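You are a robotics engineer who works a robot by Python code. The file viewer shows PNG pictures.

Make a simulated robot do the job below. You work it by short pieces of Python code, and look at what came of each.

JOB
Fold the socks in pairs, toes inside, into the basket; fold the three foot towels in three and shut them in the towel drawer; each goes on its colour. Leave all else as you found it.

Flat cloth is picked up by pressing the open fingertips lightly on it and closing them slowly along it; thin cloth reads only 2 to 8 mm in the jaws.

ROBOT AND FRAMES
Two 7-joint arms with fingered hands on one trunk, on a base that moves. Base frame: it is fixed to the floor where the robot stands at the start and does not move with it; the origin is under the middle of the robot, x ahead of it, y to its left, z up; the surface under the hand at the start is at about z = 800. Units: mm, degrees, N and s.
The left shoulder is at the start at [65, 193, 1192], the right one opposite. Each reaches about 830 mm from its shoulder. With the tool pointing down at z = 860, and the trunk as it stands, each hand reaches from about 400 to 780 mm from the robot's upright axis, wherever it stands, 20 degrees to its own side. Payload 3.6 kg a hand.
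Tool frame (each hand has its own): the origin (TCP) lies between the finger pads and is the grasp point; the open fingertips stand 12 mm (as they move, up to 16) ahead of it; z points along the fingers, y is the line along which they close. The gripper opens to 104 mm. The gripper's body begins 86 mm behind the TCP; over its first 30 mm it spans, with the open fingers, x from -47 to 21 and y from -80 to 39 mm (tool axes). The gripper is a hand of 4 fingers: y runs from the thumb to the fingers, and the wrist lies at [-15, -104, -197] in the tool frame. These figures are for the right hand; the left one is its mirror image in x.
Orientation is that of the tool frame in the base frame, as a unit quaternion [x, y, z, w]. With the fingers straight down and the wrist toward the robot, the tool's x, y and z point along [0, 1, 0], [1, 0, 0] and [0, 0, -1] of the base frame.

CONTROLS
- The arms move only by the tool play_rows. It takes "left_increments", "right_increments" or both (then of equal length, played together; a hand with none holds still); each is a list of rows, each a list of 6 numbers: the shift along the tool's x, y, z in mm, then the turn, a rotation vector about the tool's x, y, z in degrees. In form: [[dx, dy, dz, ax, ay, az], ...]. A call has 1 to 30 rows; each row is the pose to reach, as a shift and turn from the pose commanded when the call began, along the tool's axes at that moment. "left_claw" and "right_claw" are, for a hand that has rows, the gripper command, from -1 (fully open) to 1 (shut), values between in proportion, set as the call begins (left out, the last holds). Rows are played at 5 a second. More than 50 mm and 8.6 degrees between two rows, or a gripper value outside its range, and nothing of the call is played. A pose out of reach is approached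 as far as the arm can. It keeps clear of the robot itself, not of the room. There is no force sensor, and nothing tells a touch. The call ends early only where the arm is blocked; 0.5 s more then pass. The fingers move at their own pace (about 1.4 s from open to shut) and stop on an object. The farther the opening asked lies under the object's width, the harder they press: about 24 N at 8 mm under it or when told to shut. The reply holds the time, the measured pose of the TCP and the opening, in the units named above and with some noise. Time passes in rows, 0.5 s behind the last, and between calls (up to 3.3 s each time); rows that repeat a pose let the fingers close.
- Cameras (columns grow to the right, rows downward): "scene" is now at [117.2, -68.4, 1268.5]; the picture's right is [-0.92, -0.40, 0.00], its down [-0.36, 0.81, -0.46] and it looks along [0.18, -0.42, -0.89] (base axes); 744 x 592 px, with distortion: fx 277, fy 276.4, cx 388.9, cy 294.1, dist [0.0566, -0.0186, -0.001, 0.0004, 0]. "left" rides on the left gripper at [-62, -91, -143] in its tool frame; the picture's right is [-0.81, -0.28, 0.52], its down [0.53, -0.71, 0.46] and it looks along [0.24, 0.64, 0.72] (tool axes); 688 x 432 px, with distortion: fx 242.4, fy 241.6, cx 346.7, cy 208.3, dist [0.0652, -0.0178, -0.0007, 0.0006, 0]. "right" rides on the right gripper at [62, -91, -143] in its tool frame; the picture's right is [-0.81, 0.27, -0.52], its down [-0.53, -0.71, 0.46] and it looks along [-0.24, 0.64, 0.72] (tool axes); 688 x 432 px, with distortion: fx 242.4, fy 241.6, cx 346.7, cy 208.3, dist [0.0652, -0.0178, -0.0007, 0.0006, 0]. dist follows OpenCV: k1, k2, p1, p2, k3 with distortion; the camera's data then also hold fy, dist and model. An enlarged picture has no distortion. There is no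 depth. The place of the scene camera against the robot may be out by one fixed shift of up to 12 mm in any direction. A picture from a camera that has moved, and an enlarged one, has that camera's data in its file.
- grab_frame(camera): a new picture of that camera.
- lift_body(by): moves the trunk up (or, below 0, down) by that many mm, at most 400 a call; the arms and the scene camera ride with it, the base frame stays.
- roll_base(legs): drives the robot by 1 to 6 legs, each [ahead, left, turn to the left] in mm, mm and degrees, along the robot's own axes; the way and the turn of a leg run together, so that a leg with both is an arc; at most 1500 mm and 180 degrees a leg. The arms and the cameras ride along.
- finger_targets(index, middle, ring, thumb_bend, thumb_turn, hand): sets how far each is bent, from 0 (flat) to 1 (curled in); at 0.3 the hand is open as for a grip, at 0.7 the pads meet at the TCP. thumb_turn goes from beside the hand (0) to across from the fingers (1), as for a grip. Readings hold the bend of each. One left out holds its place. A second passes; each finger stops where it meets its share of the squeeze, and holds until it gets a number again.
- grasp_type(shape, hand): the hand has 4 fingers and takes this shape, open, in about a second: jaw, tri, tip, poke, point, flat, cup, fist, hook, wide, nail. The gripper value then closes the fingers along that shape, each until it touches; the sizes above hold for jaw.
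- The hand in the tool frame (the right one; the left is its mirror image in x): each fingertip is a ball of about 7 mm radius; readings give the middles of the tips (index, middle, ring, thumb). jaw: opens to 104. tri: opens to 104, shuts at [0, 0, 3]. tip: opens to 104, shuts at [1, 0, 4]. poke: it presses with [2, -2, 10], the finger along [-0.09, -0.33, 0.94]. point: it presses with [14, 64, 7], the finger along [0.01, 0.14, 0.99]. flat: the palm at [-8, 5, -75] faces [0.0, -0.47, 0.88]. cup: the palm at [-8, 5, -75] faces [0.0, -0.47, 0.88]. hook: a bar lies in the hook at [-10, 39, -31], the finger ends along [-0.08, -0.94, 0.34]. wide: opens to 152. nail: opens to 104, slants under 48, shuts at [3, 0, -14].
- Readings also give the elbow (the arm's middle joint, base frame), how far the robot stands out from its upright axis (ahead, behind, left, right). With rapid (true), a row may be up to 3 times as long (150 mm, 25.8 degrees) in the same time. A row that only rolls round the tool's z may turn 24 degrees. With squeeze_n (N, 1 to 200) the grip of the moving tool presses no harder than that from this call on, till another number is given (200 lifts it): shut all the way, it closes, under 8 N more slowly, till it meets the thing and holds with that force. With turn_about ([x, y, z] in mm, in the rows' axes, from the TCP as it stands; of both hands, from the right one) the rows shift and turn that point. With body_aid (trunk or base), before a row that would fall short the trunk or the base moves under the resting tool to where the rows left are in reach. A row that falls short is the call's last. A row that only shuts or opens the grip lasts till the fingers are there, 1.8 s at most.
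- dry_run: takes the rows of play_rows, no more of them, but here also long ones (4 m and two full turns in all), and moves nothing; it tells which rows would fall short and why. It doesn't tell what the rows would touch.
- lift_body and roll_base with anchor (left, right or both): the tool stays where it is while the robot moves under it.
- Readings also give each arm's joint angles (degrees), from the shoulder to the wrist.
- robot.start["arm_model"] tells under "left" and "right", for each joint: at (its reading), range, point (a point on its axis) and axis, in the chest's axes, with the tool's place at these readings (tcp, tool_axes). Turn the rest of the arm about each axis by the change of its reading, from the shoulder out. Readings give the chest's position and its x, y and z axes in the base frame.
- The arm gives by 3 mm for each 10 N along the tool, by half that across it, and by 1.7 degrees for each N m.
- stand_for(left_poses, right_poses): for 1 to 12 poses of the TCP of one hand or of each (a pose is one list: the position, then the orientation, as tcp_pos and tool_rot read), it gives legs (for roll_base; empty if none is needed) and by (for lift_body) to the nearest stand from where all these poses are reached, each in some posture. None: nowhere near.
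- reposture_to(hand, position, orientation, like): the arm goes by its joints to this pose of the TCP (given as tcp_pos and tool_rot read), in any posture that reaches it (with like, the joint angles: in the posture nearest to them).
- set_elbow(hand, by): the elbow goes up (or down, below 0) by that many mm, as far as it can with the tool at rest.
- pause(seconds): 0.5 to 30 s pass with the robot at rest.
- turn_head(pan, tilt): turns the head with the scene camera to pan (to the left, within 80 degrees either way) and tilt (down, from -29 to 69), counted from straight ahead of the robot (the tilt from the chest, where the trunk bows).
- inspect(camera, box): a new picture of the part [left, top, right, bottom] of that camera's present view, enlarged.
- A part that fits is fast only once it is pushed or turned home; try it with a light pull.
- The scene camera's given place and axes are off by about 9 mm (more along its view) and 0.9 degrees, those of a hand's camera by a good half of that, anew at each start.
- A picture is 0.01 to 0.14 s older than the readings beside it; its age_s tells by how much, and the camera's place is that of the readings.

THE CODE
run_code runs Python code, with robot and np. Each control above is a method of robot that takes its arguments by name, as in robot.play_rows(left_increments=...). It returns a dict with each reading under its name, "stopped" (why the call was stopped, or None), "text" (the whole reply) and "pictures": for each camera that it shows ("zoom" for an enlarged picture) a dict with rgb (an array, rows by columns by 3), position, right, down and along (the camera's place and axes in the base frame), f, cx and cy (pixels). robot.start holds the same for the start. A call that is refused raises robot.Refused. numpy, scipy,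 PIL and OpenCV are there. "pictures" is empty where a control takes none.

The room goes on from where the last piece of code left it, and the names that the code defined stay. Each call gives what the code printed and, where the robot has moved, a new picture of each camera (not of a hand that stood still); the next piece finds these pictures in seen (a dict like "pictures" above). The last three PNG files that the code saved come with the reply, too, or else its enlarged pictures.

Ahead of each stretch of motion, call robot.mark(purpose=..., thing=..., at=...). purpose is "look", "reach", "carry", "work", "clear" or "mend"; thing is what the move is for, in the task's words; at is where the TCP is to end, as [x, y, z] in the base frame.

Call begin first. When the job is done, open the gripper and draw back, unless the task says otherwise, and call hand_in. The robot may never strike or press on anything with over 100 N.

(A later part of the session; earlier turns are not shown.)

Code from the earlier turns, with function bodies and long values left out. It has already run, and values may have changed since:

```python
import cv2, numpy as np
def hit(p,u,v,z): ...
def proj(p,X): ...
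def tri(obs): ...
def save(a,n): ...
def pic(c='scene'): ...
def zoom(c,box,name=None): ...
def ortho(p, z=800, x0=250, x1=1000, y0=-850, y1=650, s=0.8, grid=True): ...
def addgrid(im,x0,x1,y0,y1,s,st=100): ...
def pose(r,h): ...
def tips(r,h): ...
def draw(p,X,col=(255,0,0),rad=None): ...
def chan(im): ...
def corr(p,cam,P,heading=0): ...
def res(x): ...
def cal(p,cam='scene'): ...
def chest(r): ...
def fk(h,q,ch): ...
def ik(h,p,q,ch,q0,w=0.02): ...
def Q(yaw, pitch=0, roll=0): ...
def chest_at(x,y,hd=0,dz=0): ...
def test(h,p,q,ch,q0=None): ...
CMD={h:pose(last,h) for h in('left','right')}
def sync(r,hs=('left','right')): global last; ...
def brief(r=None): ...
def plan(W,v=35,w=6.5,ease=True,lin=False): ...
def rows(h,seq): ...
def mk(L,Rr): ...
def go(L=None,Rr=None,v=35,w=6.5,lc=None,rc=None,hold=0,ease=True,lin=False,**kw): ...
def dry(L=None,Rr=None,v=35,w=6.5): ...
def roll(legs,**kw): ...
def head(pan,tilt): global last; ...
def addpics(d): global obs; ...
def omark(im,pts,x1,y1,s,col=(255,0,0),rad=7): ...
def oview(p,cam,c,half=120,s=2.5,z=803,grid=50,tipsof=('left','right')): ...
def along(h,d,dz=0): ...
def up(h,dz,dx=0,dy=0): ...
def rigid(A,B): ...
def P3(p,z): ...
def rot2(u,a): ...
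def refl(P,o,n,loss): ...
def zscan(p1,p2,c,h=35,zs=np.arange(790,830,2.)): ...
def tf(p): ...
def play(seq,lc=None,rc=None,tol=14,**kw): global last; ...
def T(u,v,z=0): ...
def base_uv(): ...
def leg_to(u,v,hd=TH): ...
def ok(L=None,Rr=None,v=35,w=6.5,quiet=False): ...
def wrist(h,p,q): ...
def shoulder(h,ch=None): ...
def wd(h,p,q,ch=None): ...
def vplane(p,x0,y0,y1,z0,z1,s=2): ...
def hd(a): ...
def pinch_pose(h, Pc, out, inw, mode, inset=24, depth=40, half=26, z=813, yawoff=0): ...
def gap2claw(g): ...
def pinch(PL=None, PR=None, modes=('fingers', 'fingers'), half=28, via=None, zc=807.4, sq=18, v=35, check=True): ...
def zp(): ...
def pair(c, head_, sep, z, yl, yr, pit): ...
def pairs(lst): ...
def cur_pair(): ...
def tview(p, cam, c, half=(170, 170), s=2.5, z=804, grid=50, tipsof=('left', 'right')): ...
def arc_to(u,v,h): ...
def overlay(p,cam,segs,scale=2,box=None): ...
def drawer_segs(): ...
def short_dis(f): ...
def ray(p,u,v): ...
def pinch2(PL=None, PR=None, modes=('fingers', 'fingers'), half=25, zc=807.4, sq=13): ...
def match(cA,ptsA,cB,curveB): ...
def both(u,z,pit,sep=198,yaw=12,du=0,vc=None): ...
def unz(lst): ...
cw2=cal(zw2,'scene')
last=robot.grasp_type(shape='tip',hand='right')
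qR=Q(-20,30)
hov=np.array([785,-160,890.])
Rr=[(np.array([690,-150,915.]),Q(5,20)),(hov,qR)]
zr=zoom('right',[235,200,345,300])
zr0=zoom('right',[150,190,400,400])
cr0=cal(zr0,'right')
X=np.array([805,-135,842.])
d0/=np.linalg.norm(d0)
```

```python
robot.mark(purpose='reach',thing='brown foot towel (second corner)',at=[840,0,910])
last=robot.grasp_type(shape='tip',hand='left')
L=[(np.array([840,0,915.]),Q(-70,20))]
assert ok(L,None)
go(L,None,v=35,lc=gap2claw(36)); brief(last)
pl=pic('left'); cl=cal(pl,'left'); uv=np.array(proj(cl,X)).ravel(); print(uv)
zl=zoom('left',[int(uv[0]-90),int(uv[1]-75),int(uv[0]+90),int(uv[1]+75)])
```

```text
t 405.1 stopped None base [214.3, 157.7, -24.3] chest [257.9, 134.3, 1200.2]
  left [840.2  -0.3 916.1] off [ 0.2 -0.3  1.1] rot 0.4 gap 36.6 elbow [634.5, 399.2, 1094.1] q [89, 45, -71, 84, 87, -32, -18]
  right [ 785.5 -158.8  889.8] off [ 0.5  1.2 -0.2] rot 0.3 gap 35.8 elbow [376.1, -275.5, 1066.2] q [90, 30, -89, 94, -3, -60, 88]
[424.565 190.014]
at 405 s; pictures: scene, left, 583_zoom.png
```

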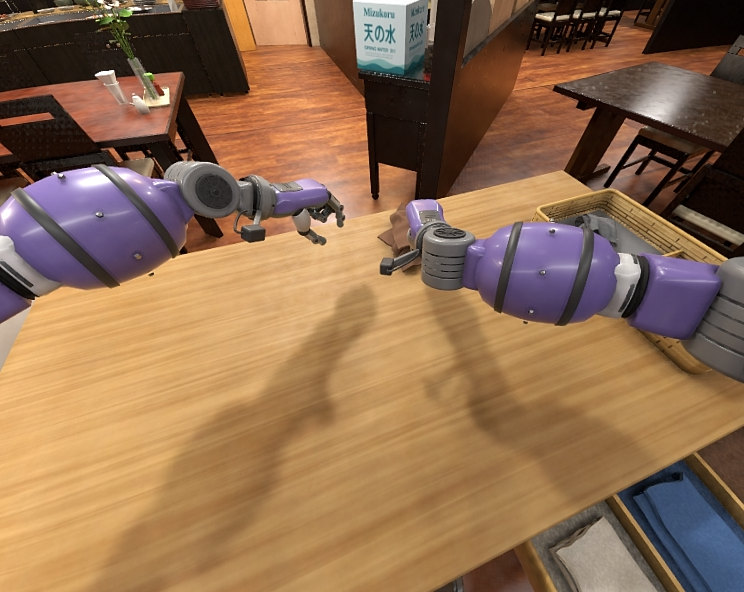

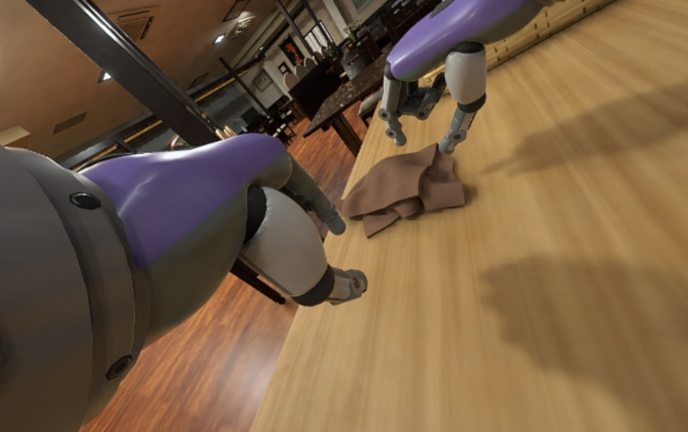

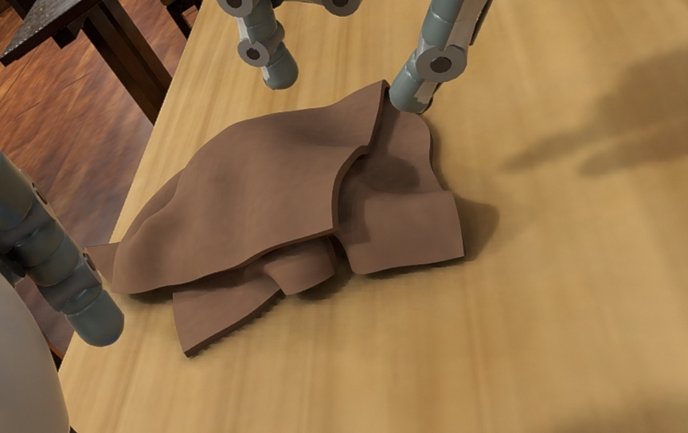

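```python
zl2=zoom('left',[385,165,475,225]); save(zl2['rgb'],'a.png'); clw=cal(zl,'left')
for nm,a,b,c_ in [('P1',(351,170),(220,373),(332,229)),('P2',(291,321),(249,530),(463,256)),('P3',(283,71),(75,284),(185,352)),('hump',(380,311),(325,484),(452,192))]:
    print(nm,tri([(cr0,*a),(cw2,*b),(clw,*c_)]))
e=match(cr0,[(351,170),(380,170),(410,180),(438,198)],clw,[(332,229),(332,200),(338,175),(350,157),(368,145),(376,120)])
l=match(clw,[(300,238),(265,249),(230,264),(180,282)],cr0,[(351,170),(352,140),(355,110),(360,85),(368,60)])
l2=match(clw,[(420,262),(380,270),(358,273),(345,250),(337,235)],cr0,[(291,321),(300,270),(305,240),(315,213),(345,197),(372,184)])
for t in tips(last,'right')[[0,3]]: print(t,proj(clw,t))
```

```text
P1 (array([ 815.613, -139.844,  834.964]), [1.3393649175219042, 1.883191868256389, 0.6421330774584125])
P2 (array([ 772.723, -130.791,  804.356]), [1.0051442676369313, 1.6519857025116547, 0.6808924022306831])
P3 (array([ 908.864, -125.417,  805.877]), [0.8764664723766861, 1.3114422069030174, 0.5632270391219013])
hump (array([ 768.736, -155.652,  819.108]), [1.2484197955395495, 1.553037412288557, 0.33447132374154065])
(351, 170) [332. 227.] [ 815.8 -140.5  836.1] 0.08
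(380, 170) [332. 200.] [ 812.1 -148.8  843.3] 0.15
(410, 180) [337. 179.] [ 808.8 -160.9  844.9] 0.01
(438, 198) [350. 157.] [ 802.  -172.4  845.5] 0.01
(300, 238) [352. 146.] [ 831.9 -143.6  834.2] 0.06
(265, 249) [354. 121.] [ 850.5 -147.2  832.9] 0.06
(230, 264) [356. 103.] [ 874.  -154.9  826.3] 0.05
(180, 282) [362.  78.] [ 911.7 -167.8  817.5] 0.04
(420, 262) [299. 274.] [ 789.5 -133.1  807.5] 0.02
(380, 270) [307. 234.] [ 806.8 -136.4  807.6] 0.1
(358, 273) [314. 217.] [ 817.  -140.2  806.4] 0.17
(345, 250) [339. 200.] [ 818.1 -145.9  817. ] 0.21
(337, 235) [357. 191.] [ 819.2 -150.9  822.8] 0.15
[ 807.556 -166.862  898.164] [[282.981  75.714]]
[ 765.908 -151.434  874.474] [[409.516  92.875]]
at 405 s; pictures: a.png
```

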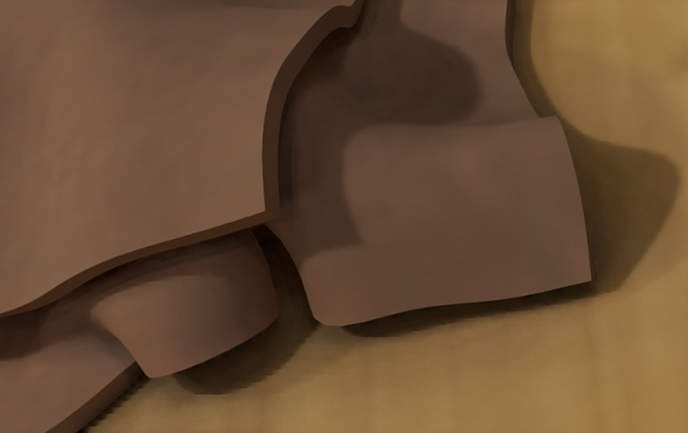

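```python
robot.mark(purpose='reach',thing='brown foot towel (corner)',at=[832,-162,848])
qR=Q(-12,42); Gp=np.array([834,-162.5,845.5]); PRg=Gp-qR.apply([0,0,4])
Rr=[(PRg+np.array([-36,7,6]),qR),(PRg+np.array([-20,4,0]),qR),(PRg,qR)]
assert ok(None,Rr)
go(None,Rr,v=[20,12,10],rc=gap2claw(23)); brief(last); print(tips(last,'right'))
zl2=zoom('left',[375,130,485,225]); zr=zoom('right',[250,190,400,330])
```

```text
t 406.9 stopped None base [214.3, 157.7, -24.3] chest [258.0, 136.0, 1199.9]
  left [840.2  -0.  915.9] off [ 0.2 -0.   0.9] rot 0.5 gap 37.5 elbow [638.0, 398.1, 1089.0] q [89, 45, -71, 84, 87, -32, -18]
  right [ 831.2 -159.7  846.9] off [-0.2  2.2 -1.6] rot 0.5 gap 23.5 elbow [379.4, -243.3, 1031.5] q [83, 24, -88, 75, -31, -42, 105]
[[ 847.459 -162.294  856.541]
 [ 796.099 -161.422  879.353]
 [ 784.793 -175.467  883.02 ]
 [ 819.553 -158.001  832.87 ]]
at 407 s; pictures: scene, right, 588_zoom.png, 589_zoom.png
```

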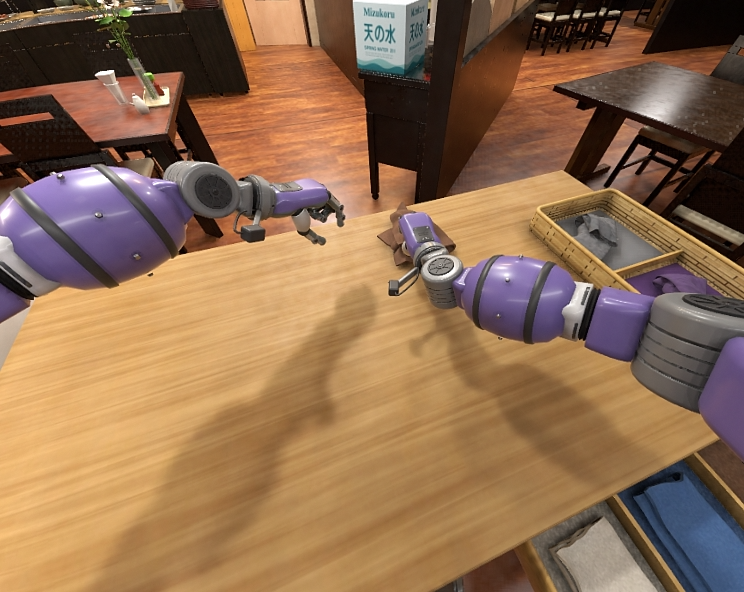

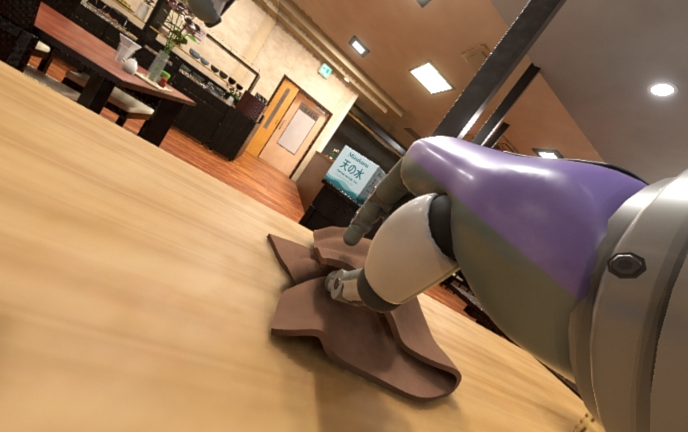

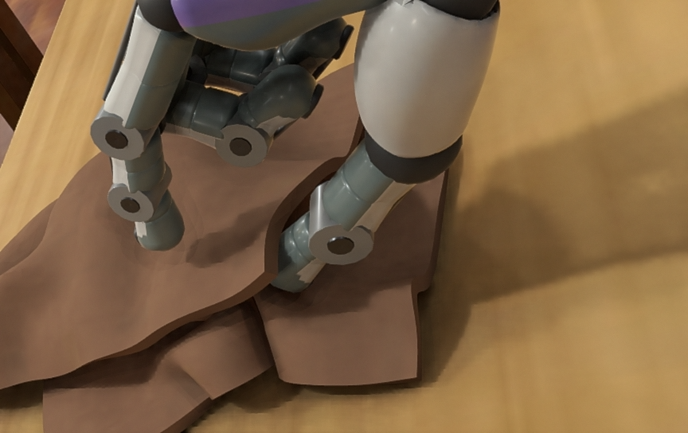

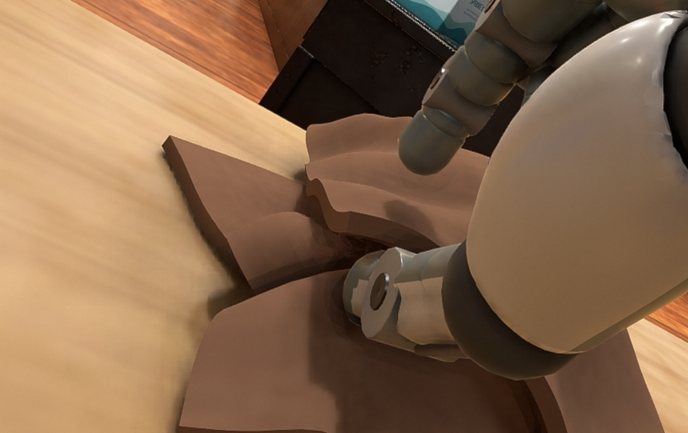

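```python
go(None,[(PRg+np.array([7,-3,2]),qR)],v=7,ease=False,rc=1,hold=4,squeeze_n=9); brief(last); print(last['right_fingertips'])
zl2=zoom('left',[375,130,485,225]); zr=zoom('right',[250,190,400,330])
```

```text
t 408.6 stopped None base [214.3, 157.7, -24.3] chest [258.0, 136.0, 1199.9]
  left [840.   -0.  915.8] off [ 0.  -0.   0.8] rot 0.5 gap 37.5 elbow [638.0, 398.1, 1089.0] q [89, 45, -71, 84, 87, -32, -18]
  right [ 838.3 -163.5  850.4] off [-0.1  1.4 -0.1] rot 0.4 gap 0.0 elbow [382.7, -240.3, 1032.9] q [84, 24, -88, 74, -31, -40, 105]
[[0.4, 7.9, 5.2], [-9.1, -3.9, -46.8], [-25.2, -7.6, -54.9], [-0.1, -10.0, 5.0]]
at 409 s; pictures: scene, right, 592_zoom.png, 593_zoom.png
```

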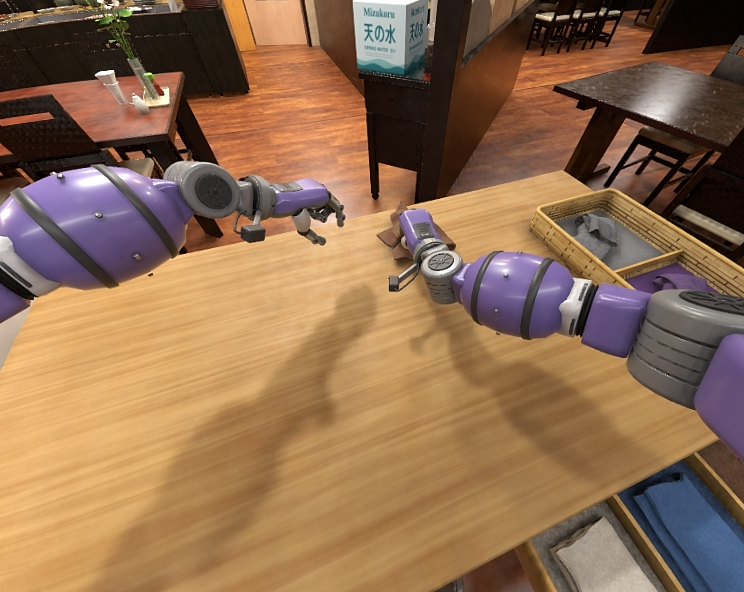

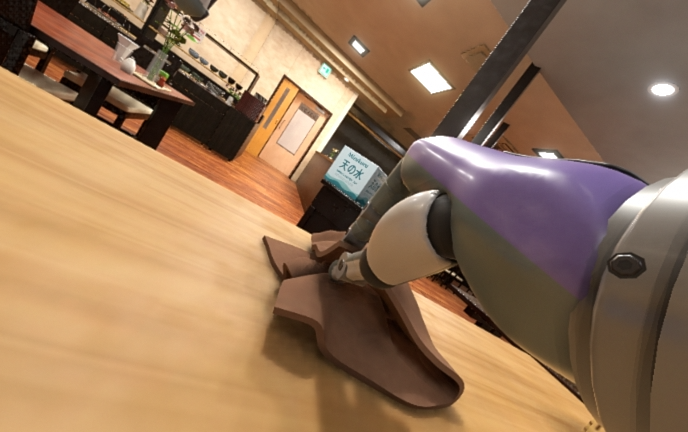

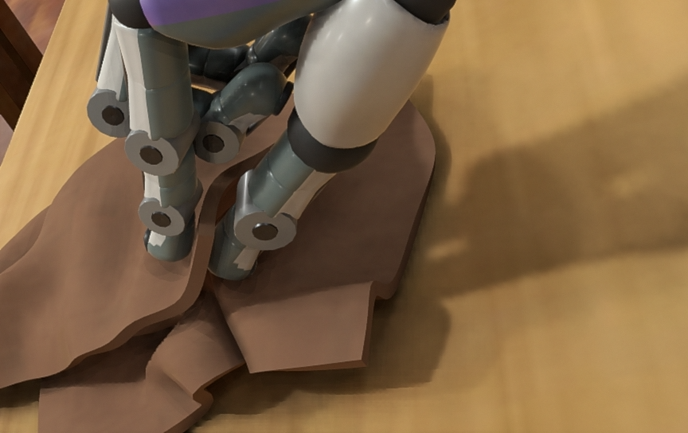

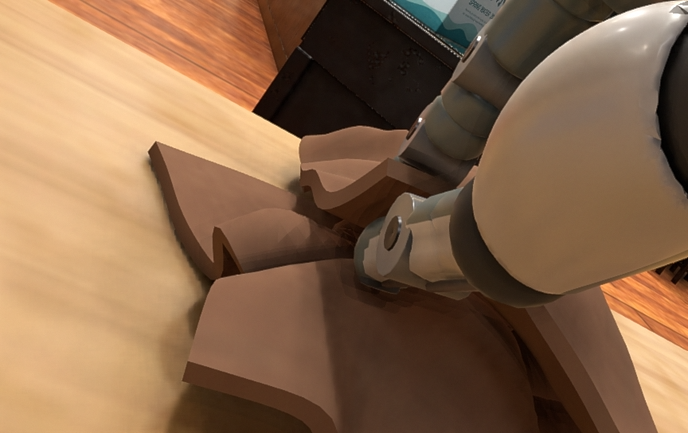

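```python
robot.mark(purpose='work',thing='brown foot towel (lift and spread)',at=[760,-200,950])
p0=CMD['right'][0].copy()
go(None,[(p0+np.array([-12,-3,50]),Q(-12,36))],v=18,squeeze_n=8); brief(last); print(last['right_fingertips'])
zl2=zoom('left',[335,100,495,245])
```

```text
t 410.1 stopped None base [214.3, 157.7, -24.3] chest [258.1, 136.0, 1199.6]
  left [840.1  -0.  915.7] off [ 0.1 -0.   0.7] rot 0.5 gap 37.5 elbow [636.2, 398.3, 1085.7] q [89, 45, -71, 84, 87, -32, -18]
  right [ 825.5 -166.4  898.5] off [-0.9  1.5 -2. ] rot 0.2 gap 0.0 elbow [381.6, -274.5, 1074.8] q [93, 30, -91, 86, -9, -45, 93]
[[2.3, 6.5, 4.3], [-8.3, -2.9, -58.9], [-24.8, -3.9, -66.0], [-0.2, -9.7, 4.2]]
at 410 s; pictures: scene, right, 596_zoom.png
```

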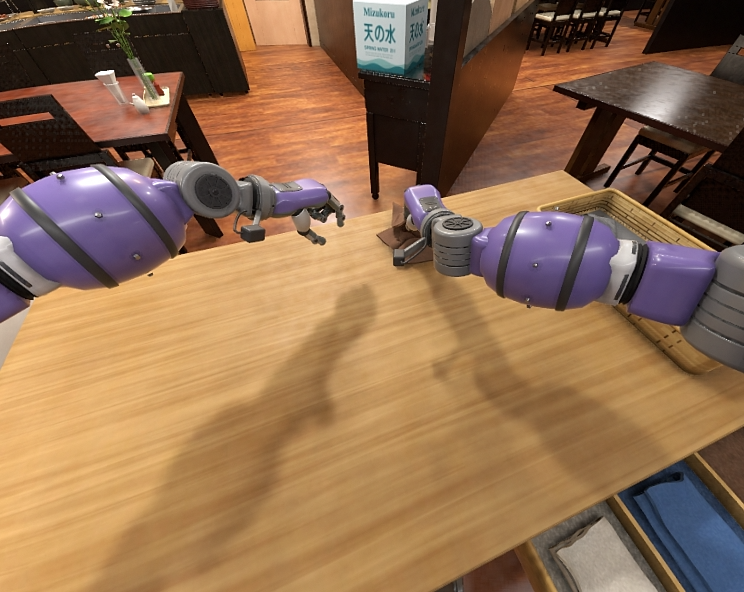

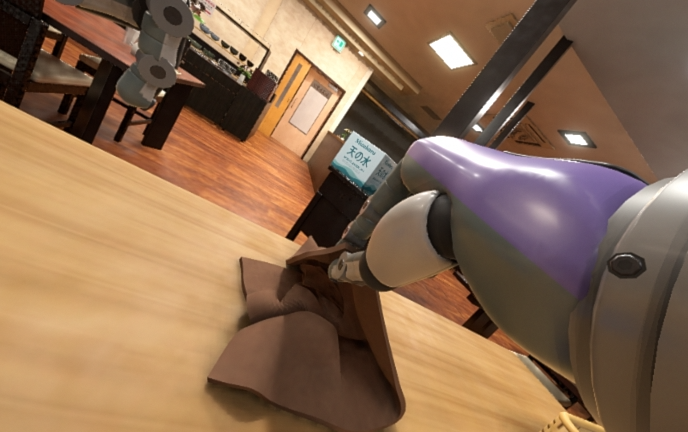

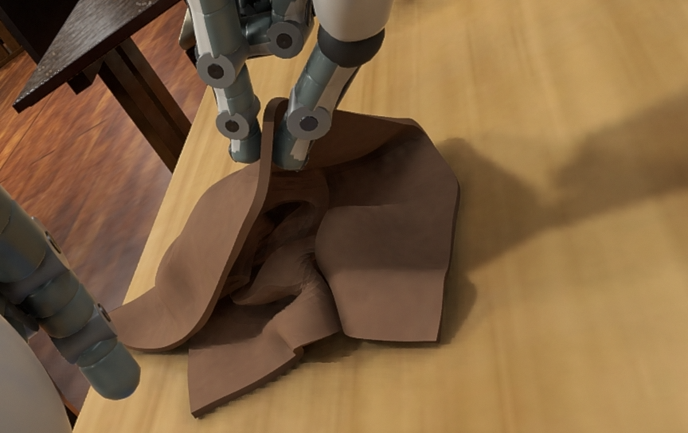

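```python
Rr=[(np.array([790,-175,960.]),Q(-12,30)),(np.array([750,-175,1075.]),Q(-12,28))]
assert ok(None,Rr)
go(None,Rr,v=28); brief(last); print(last['right_fingertips'])
zs=zoom('scene',[320,120,500,300]); pl=pic('left'); save(zs['rgb'],'a.png'); save(pl['rgb'],'b.png')
```

```text
t 415.6 stopped None base [214.3, 157.7, -24.3] chest [258.2, 135.9, 1199.4]
  left [840.   -0.1 915.7] off [ 0.  -0.1  0.7] rot 0.5 gap 37.5 elbow [636.2, 398.3, 1085.7] q [89, 45, -71, 84, 87, -32, -18]
  right [ 747.8 -174.6 1072.9] off [-2.2  0.4 -2.1] rot 0.3 gap 0.0 elbow [333.8, -331.1, 1192.2] q [117, 45, -90, 112, 30, -59, 73]
[[1.1, 5.8, 4.8], [-8.3, -2.9, -58.9], [-24.8, -3.9, -66.0], [-0.2, -9.7, 4.2]]
at 416 s; pictures: scene, right, a.png, b.png
```

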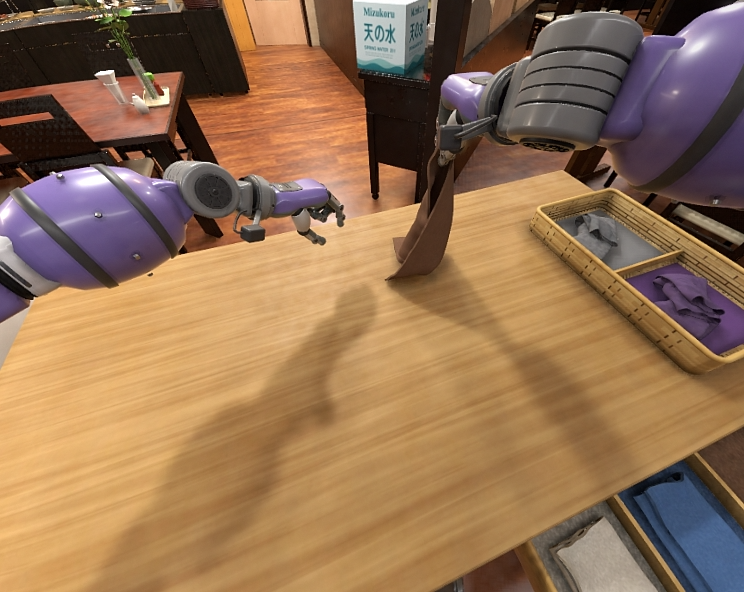

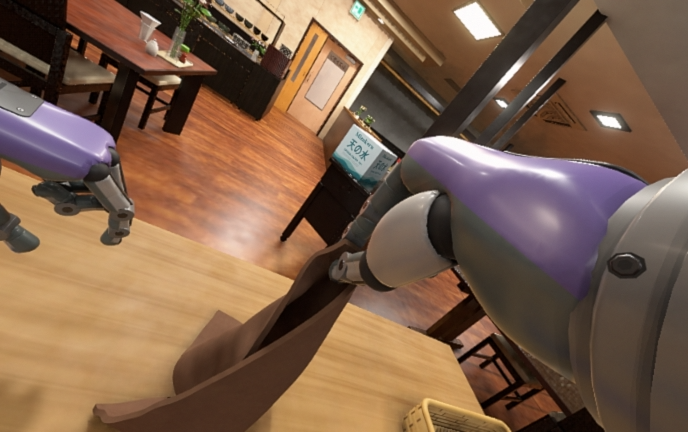

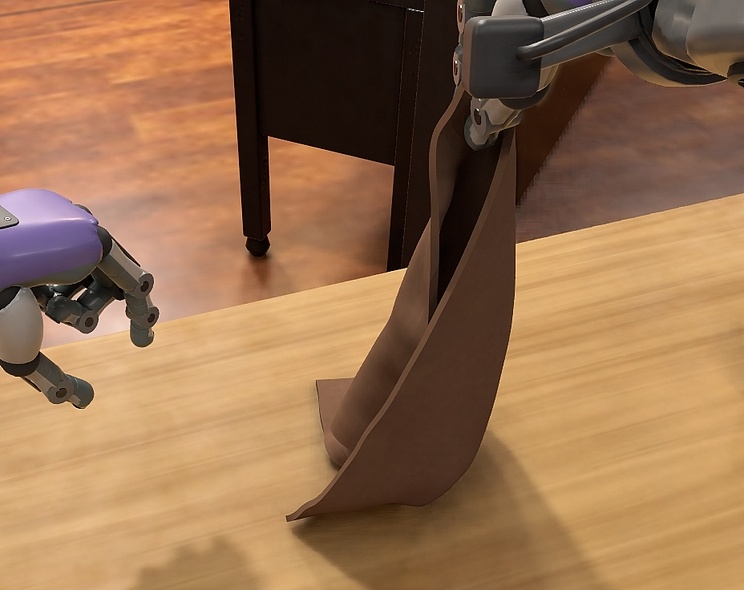

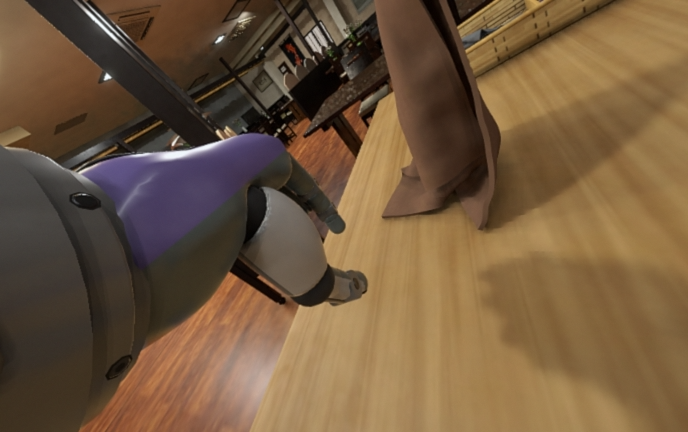

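```python
zl=zoom('left',[350,0,540,245]); zr=zoom('right',[150,230,390,432]); zs=zoom('scene',[380,170,470,285])
```

```text
at 417 s; pictures: 603_zoom.png, 604_zoom.png, 605_zoom.png
```

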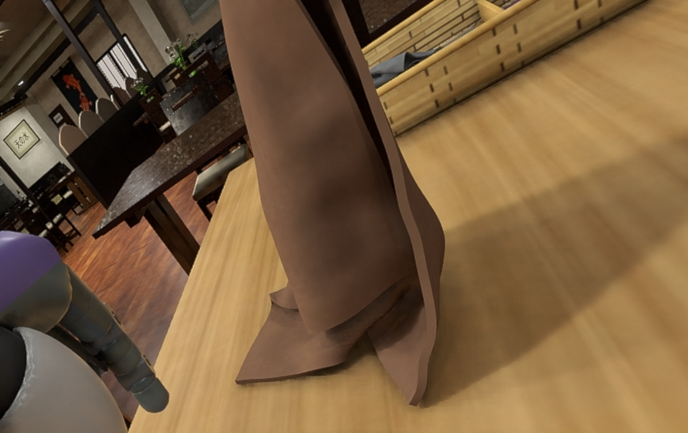

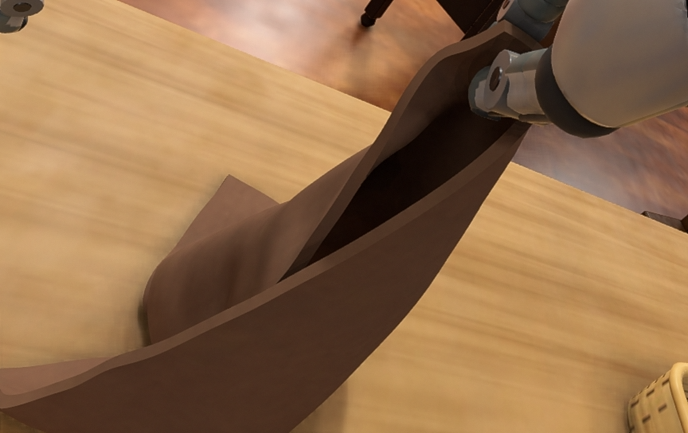

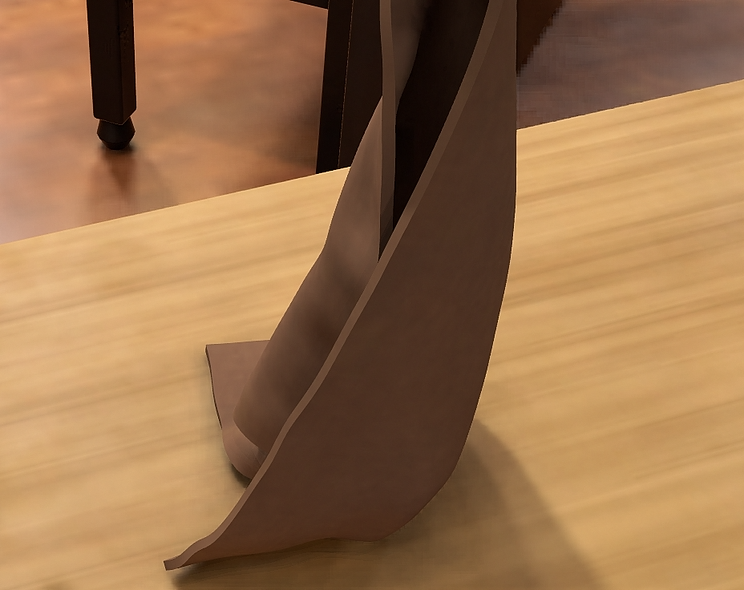

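```python
czl=cal(zl,'left'); czs=cal(zs,'scene'); czr=cal(zr,'right')
print('P3',tri([(czl,236,380),(czs,205,345),(czr,229,175)])); print('P2',tri([(czl,420,402),(czs,164,563)]))
for nm,a in [('P3',(236,380)),('n1',(290,374)),('n2',(340,364)),('f1',(272,305)),('P2',(415,403)),('s1',(375,350))]: print(nm,hit(czl,*a,804).round())
save(oview(zl,'left',(820,-130),(120,120),3.5,804,20),'ov.png')
print(shoulder('left'),shoulder('right'))
```

```text
P3 (array([ 886.041, -158.364,  806.543]), [0.6511870204482331, 1.7075572165273787, 1.1783016066657532])
P2 (array([758.311, -79.415, 811.426]), [0.024427243882874053, 0.02442724388290318])
P3 [ 888. -163.  804.]
n1 [ 839. -147.  804.]
n2 [ 801. -140.  804.]
f1 [ 857. -252.  804.]
P2 [762. -86. 804.]
s1 [ 776. -142.  804.]
[ 353.957  303.982 1190.566] [ 195.139  -46.974 1190.566]
at 417 s; pictures: ov.png
```

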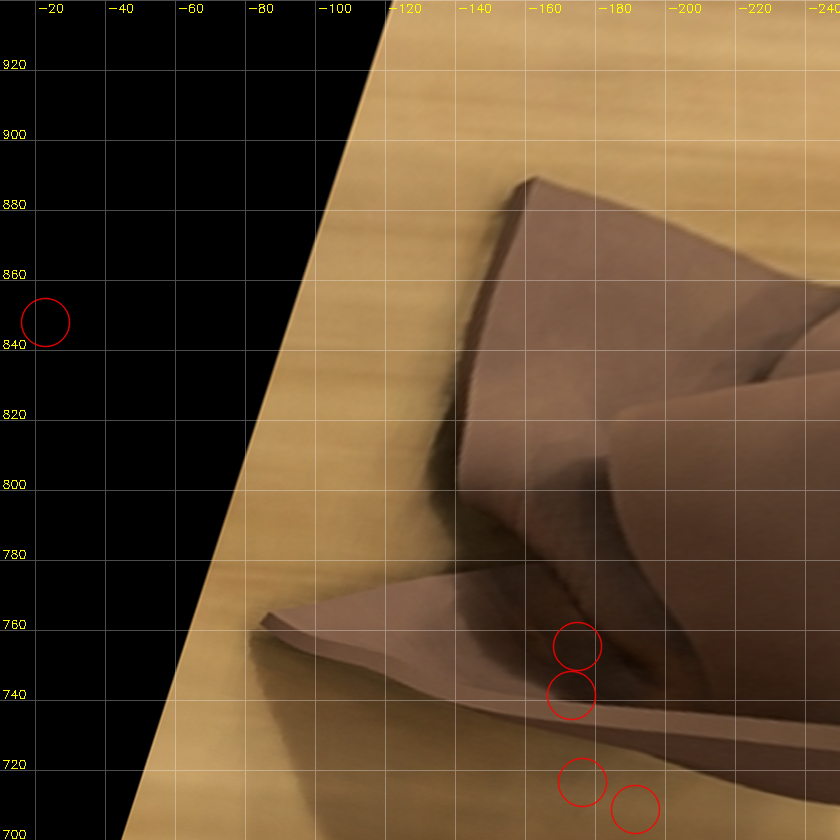

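```python
robot.mark(purpose='work',thing='brown foot towel (open it out)',at=[690,-340,865])
Rr=[(np.array([722,-265,995.]),Q(-10,26)),(np.array([692,-338,868.]),Q(-8,20))]
assert ok(None,Rr)
go(None,Rr,v=28); brief(last)
zs=zoom('scene',[360,200,520,330]); zl=zoom('left',[350,80,540,260]); save(oview(zs,'scene',(780,-200),(170,170),2.6,804,50),'ov.png'); save(zs['rgb'],'a.png'); save(zl['rgb'],'b.png')
```

```text
t 419.7 stopped None base [214.3, 157.7, -24.3] chest [258.2, 136.0, 1199.8]
  left [840.2  -0.  915.9] off [ 0.2 -0.   0.9] rot 0.5 gap 37.5 elbow [633.1, 398.4, 1093.2] q [89, 45, -71, 84, 87, -32, -18]
  right [ 690.4 -336.8  865.8] off [-1.6  1.2 -2.2] rot 0.2 gap 0.0 elbow [257.9, -350.2, 1133.9] q [99, 57, -99, 90, 26, -19, 63]
at 420 s; pictures: scene, right, ov.png, a.png, b.png
```

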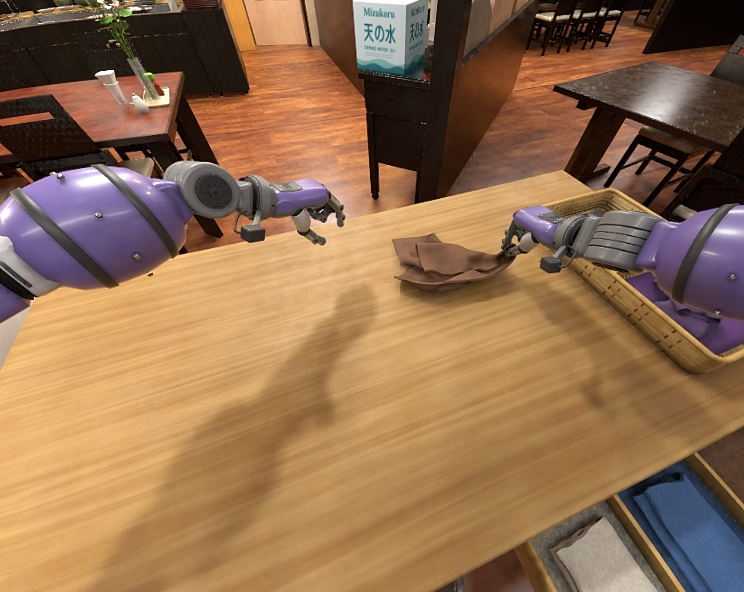

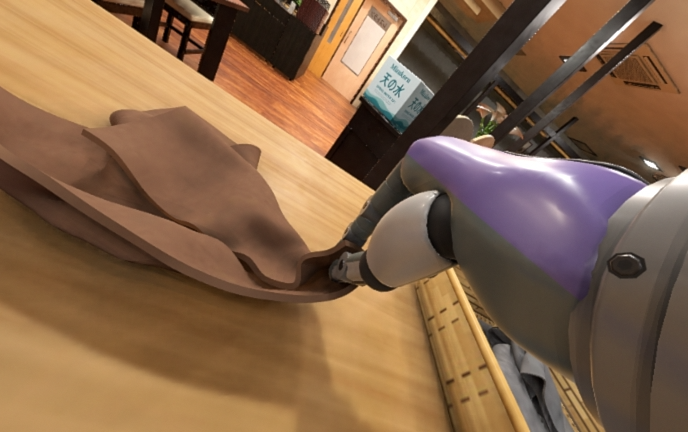

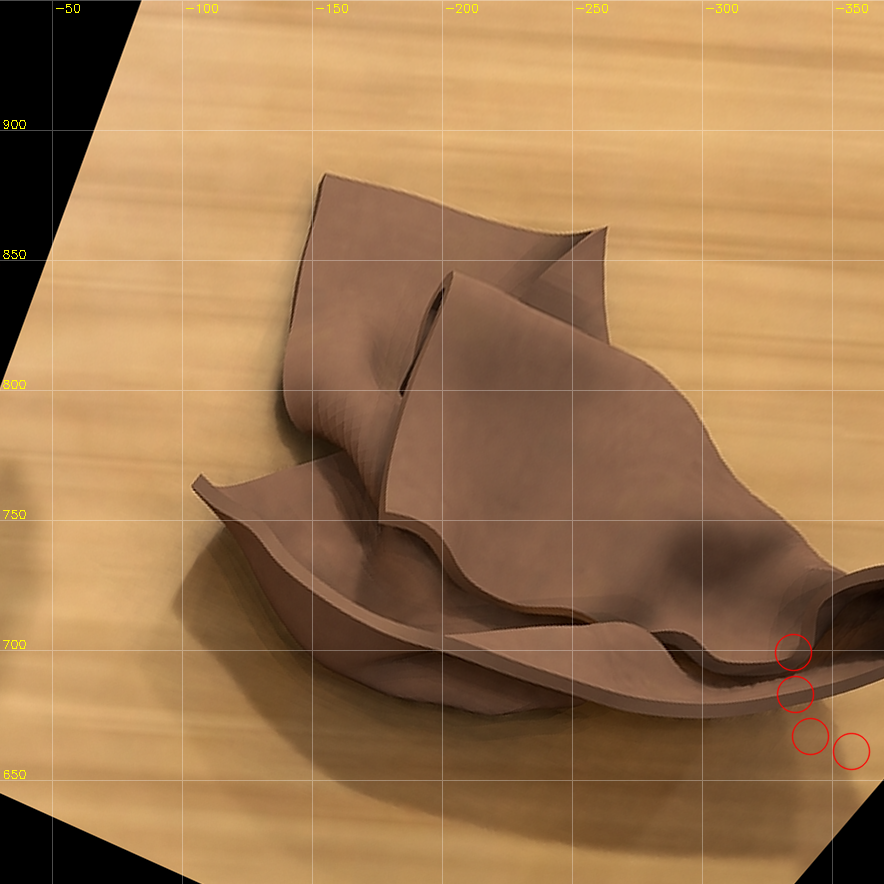

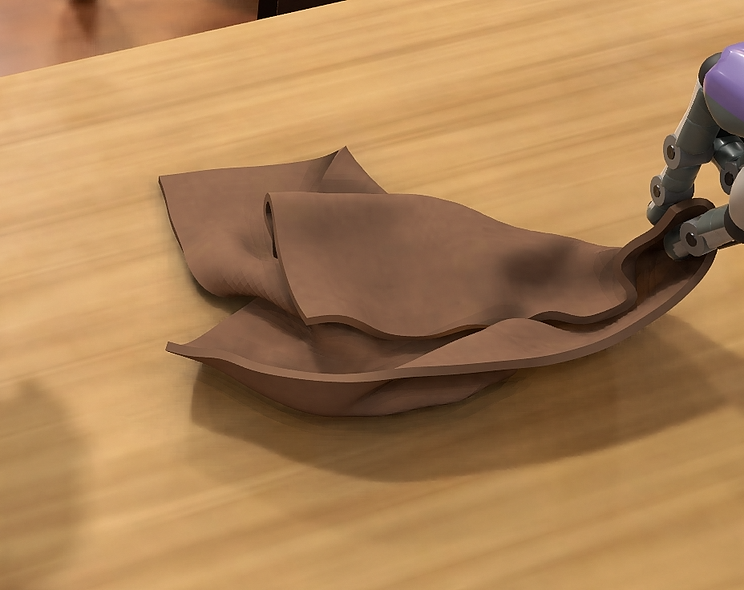

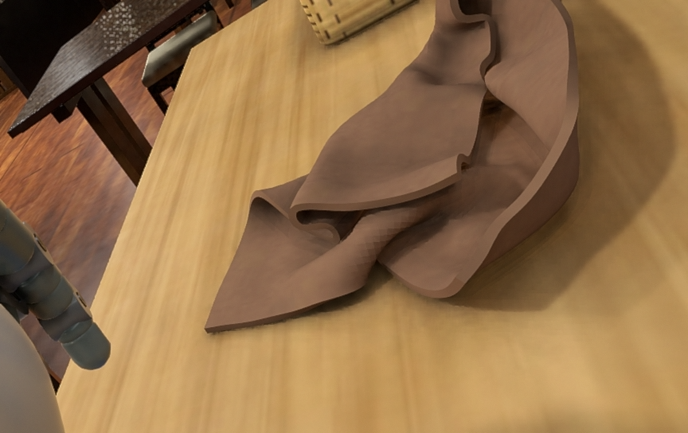

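```python
czl=cal(zl,'left'); czs=cal(zs,'scene'); zr=zoom('right',[0,80,260,280]); czr=cal(zr,'right'); save(zr['rgb'],'a.png')
zl2=zoom('left',[420,120,500,190]); save(zl2['rgb'],'b.png'); zs2=zoom('scene',[385,240,465,300]); save(zs2['rgb'],'c.png')
pr=pic('right'); cr=cal(pr,'right')
print(tri([(czs,307,319),(czl,458,170),(cr,84,129)]))
```

```text
(array([ 728.542, -162.605,  837.685]), [2.8346423569307118, 1.1942130905280772, 2.012638860256867])
at 421 s; pictures: a.png, b.png, c.png
```

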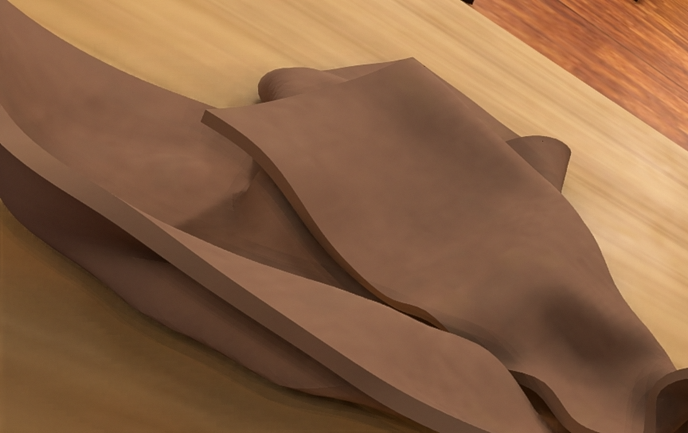

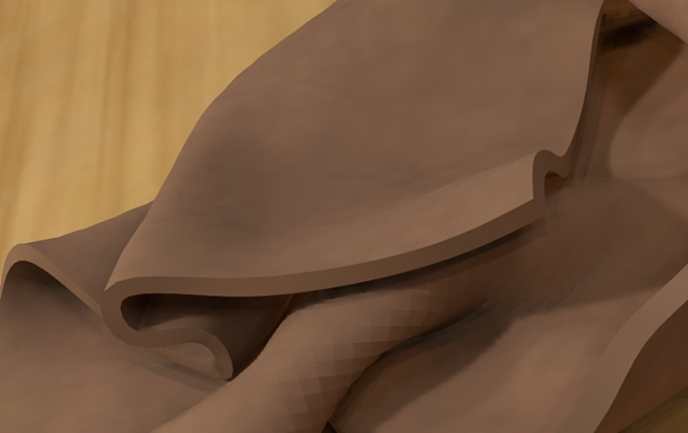

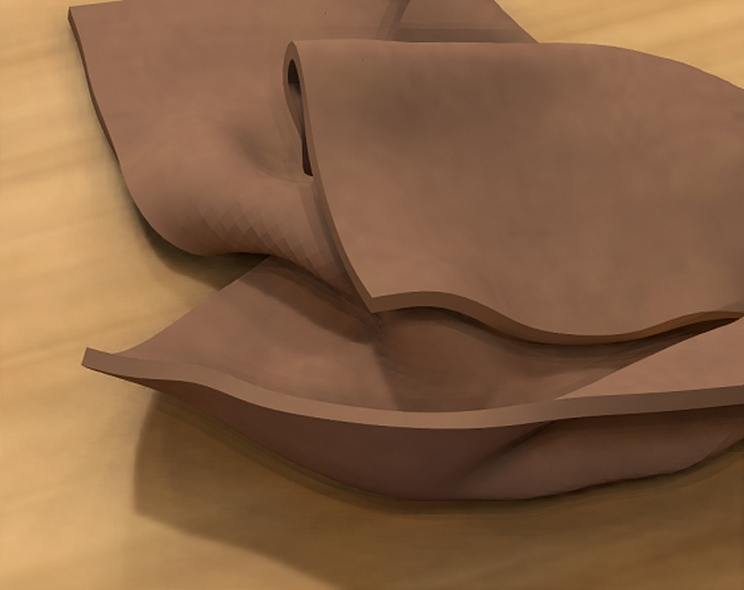

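```python
cl2=cal(zl2,'left'); cs2=cal(zs2,'scene')
print('P4',tri([(cs2,372,298),(cl2,533,198),(czr,204,110)]))
print('short edge'); e=match(cs2,[(400,295),(430,291),(470,299),(520,326),(580,338)],czr,[(204,110),(235,130),(262,153),(290,188),(325,238),(360,275),(385,297),(430,316)])
print('long edge'); l=match(cs2,[(350,255),(330,205),(315,150),(302,70)],cl2,[(533,198),(480,222),(400,254),(330,270),(250,279),(160,277),(115,281)])
print('wall'); w=match(cs2,[(87,348),(190,368),(280,394),(380,410),(480,410),(560,398)],czl,[(440,296),(465,275),(487,243),(505,213),(540,178),(565,125),(568,70),(562,20)])
print('ridge'); r_=match(cs2,[(200,253),(268,255),(320,285),(375,325)],czl,[(330,300),(365,283),(378,255),(395,232),(440,210),(460,190)])
```

```text
P4 (array([ 729.039, -162.193,  837.356]), [2.2280898587436475, 0.9375295161964203, 1.4352851546850924])
short edge
(400, 295) [286. 183.] [ 743.2 -179.5  813.9] 0.03
(430, 291) [284. 180.] [ 735.4 -182.4  821.5] 0.03
(470, 299) [300. 202.] [ 729.9 -190.3  820.8] 0.07
(520, 326) [427. 315.] [ 761.2 -232.4  761.2] 0.04
(580, 338) [385. 297.] [ 726.  -222.4  798.1] 1.27
long edge
(350, 255) [469. 227.] [ 740.2 -161.6  838.3] 0.07
(330, 205) [370. 261.] [ 757.8 -165.9  836.8] 0.0
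(315, 150) [279. 276.] [ 774.2 -170.4  838.8] 0.07
(302, 70) [166. 277.] [ 794.5 -177.   845.2] 0.05
wall
(87, 348) [465. 275.] [740.8 -94.5 836.4] 0.24
(190, 368) [487. 243.] [ 729.5 -115.2  831.2] 0.03
(280, 394) [488. 241.] [ 728.1 -139.   812.2] 0.04
(380, 410) [545. 167.] [ 698.8 -147.4  833.7] 0.09
(480, 410) [565. 121.] [ 685.2 -164.3  840.1] 0.19
(560, 398) [567.  94.] [ 679.2 -180.6  842.6] 0.16
ridge
(200, 253) [424. 218.] [ 747.4 -125.7  847.3] 0.06
(268, 255) [362. 284.] [ 791.8 -170.6  785.9] 0.02
(320, 285) [430. 215.] [ 745.9 -158.1  824.1] 0.07
(375, 325) [460. 190.] [ 729.7 -164.3  825.4] 1.41
at 421 s; pictures: none, as the robot has not moved
```

```python
robot.mark(purpose='reach',thing='brown foot towel (second corner)',at=[746,-183,846])
qL=Q(-28,28); Gp=np.array([746,-183,843.]); PLg=Gp-qL.apply([0,0,4]); f_=P3(hd(-28),0)
L=[(np.array([760,-90,905.]),Q(-48,25)),(PLg-f_*24+np.array([0,0,24]),qL),(PLg-f_*16+np.array([0,0,2]),qL),(PLg,qL)]
print(wd('left',PLg,qL)); assert ok(L,None)
go(L,None,v=[32,28,14,9],lc=gap2claw(27)); brief(last); print(tips(last,'left'))
zr=zoom('right',[0,40,220,230]); zl=zoom('left',[290,190,440,330])
```

```text
502
t 423.8 stopped None base [214.3, 157.7, -24.3] chest [258.0, 136.0, 1200.0]
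  left [ 743.3 -183.1  846.8] off [-1.  -1.   0.3] rot 0.3 gap 25.3 elbow [549.1, 206.0, 967.3] q [68, 3, -65, 79, -20, -64, 70]
  right [ 690.1 -337.1  866. ] off [-1.9  0.9 -2. ] rot 0.2 gap 0.0 elbow [257.9, -350.2, 1133.9] q [99, 57, -99, 90, 26, -20, 63]
[[ 760.543 -191.91   852.774]
 [ 725.048 -162.956  886.505]
 [ 727.351 -145.443  892.309]
 [ 728.032 -174.576  833.668]]
at 424 s; pictures: scene, left, 617_zoom.png, 618_zoom.png
```

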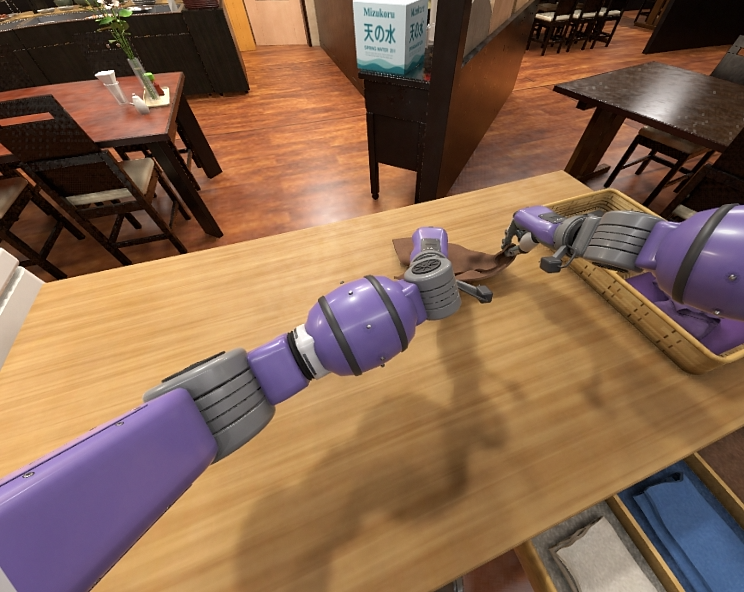

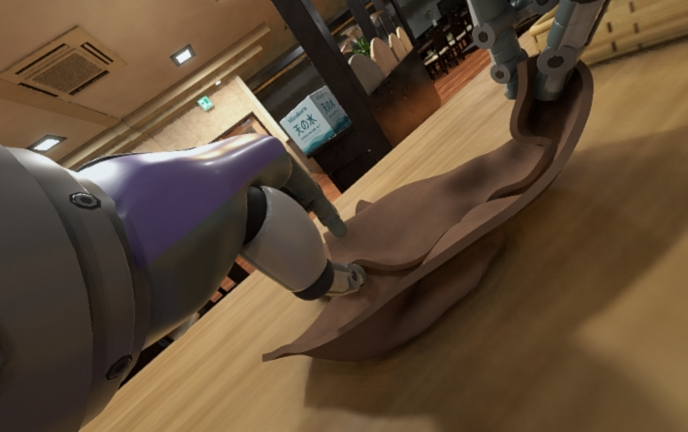

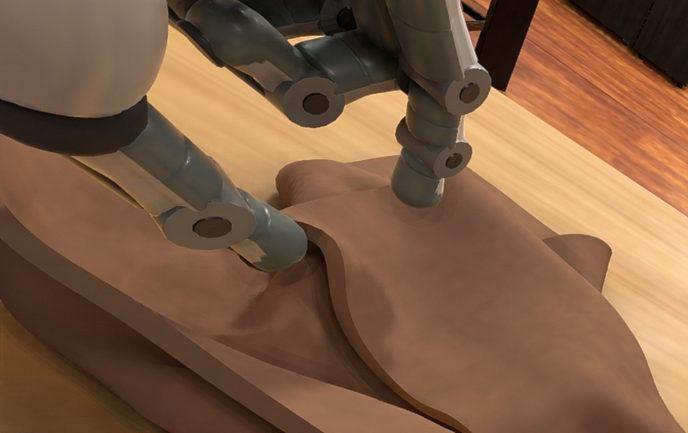

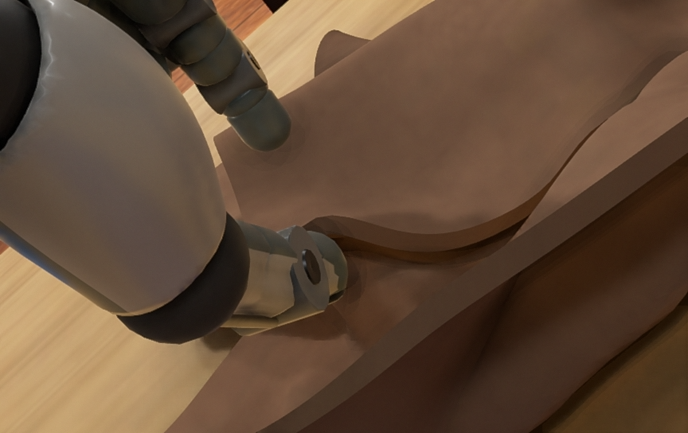

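```python
go([(PLg+np.array([0,0,-5])+f_*1,qL),(PLg+np.array([0,0,-4])+f_*10,qL)],None,v=[5,4],ease=False,lc=1,hold=3,squeeze_n=9); brief(last); print(last['left_fingertips'])
zr=zoom('right',[0,40,220,230]); zl=zoom('left',[290,190,440,330])
```

```text
t 425.7 stopped None base [214.3, 157.7, -24.3] chest [258.0, 136.0, 1200.0]
  left [ 752.9 -186.7  841.4] off [-0.3  0.1 -1.1] rot 0.3 gap 0.0 elbow [552.4, 200.9, 968.2] q [69, 2, -64, 76, -20, -62, 70]
  right [ 690.2 -337.   866. ] off [-1.8  1.  -2. ] rot 0.2 gap 0.0 elbow [257.9, -350.2, 1133.9] q [99, 57, -99, 90, 26, -20, 63]
[[-5.7, 1.5, 3.3], [9.0, -4.6, -50.5], [24.2, -6.7, -57.1], [1.0, -5.0, 4.6]]
at 426 s; pictures: scene, left, 621_zoom.png, 622_zoom.png
```

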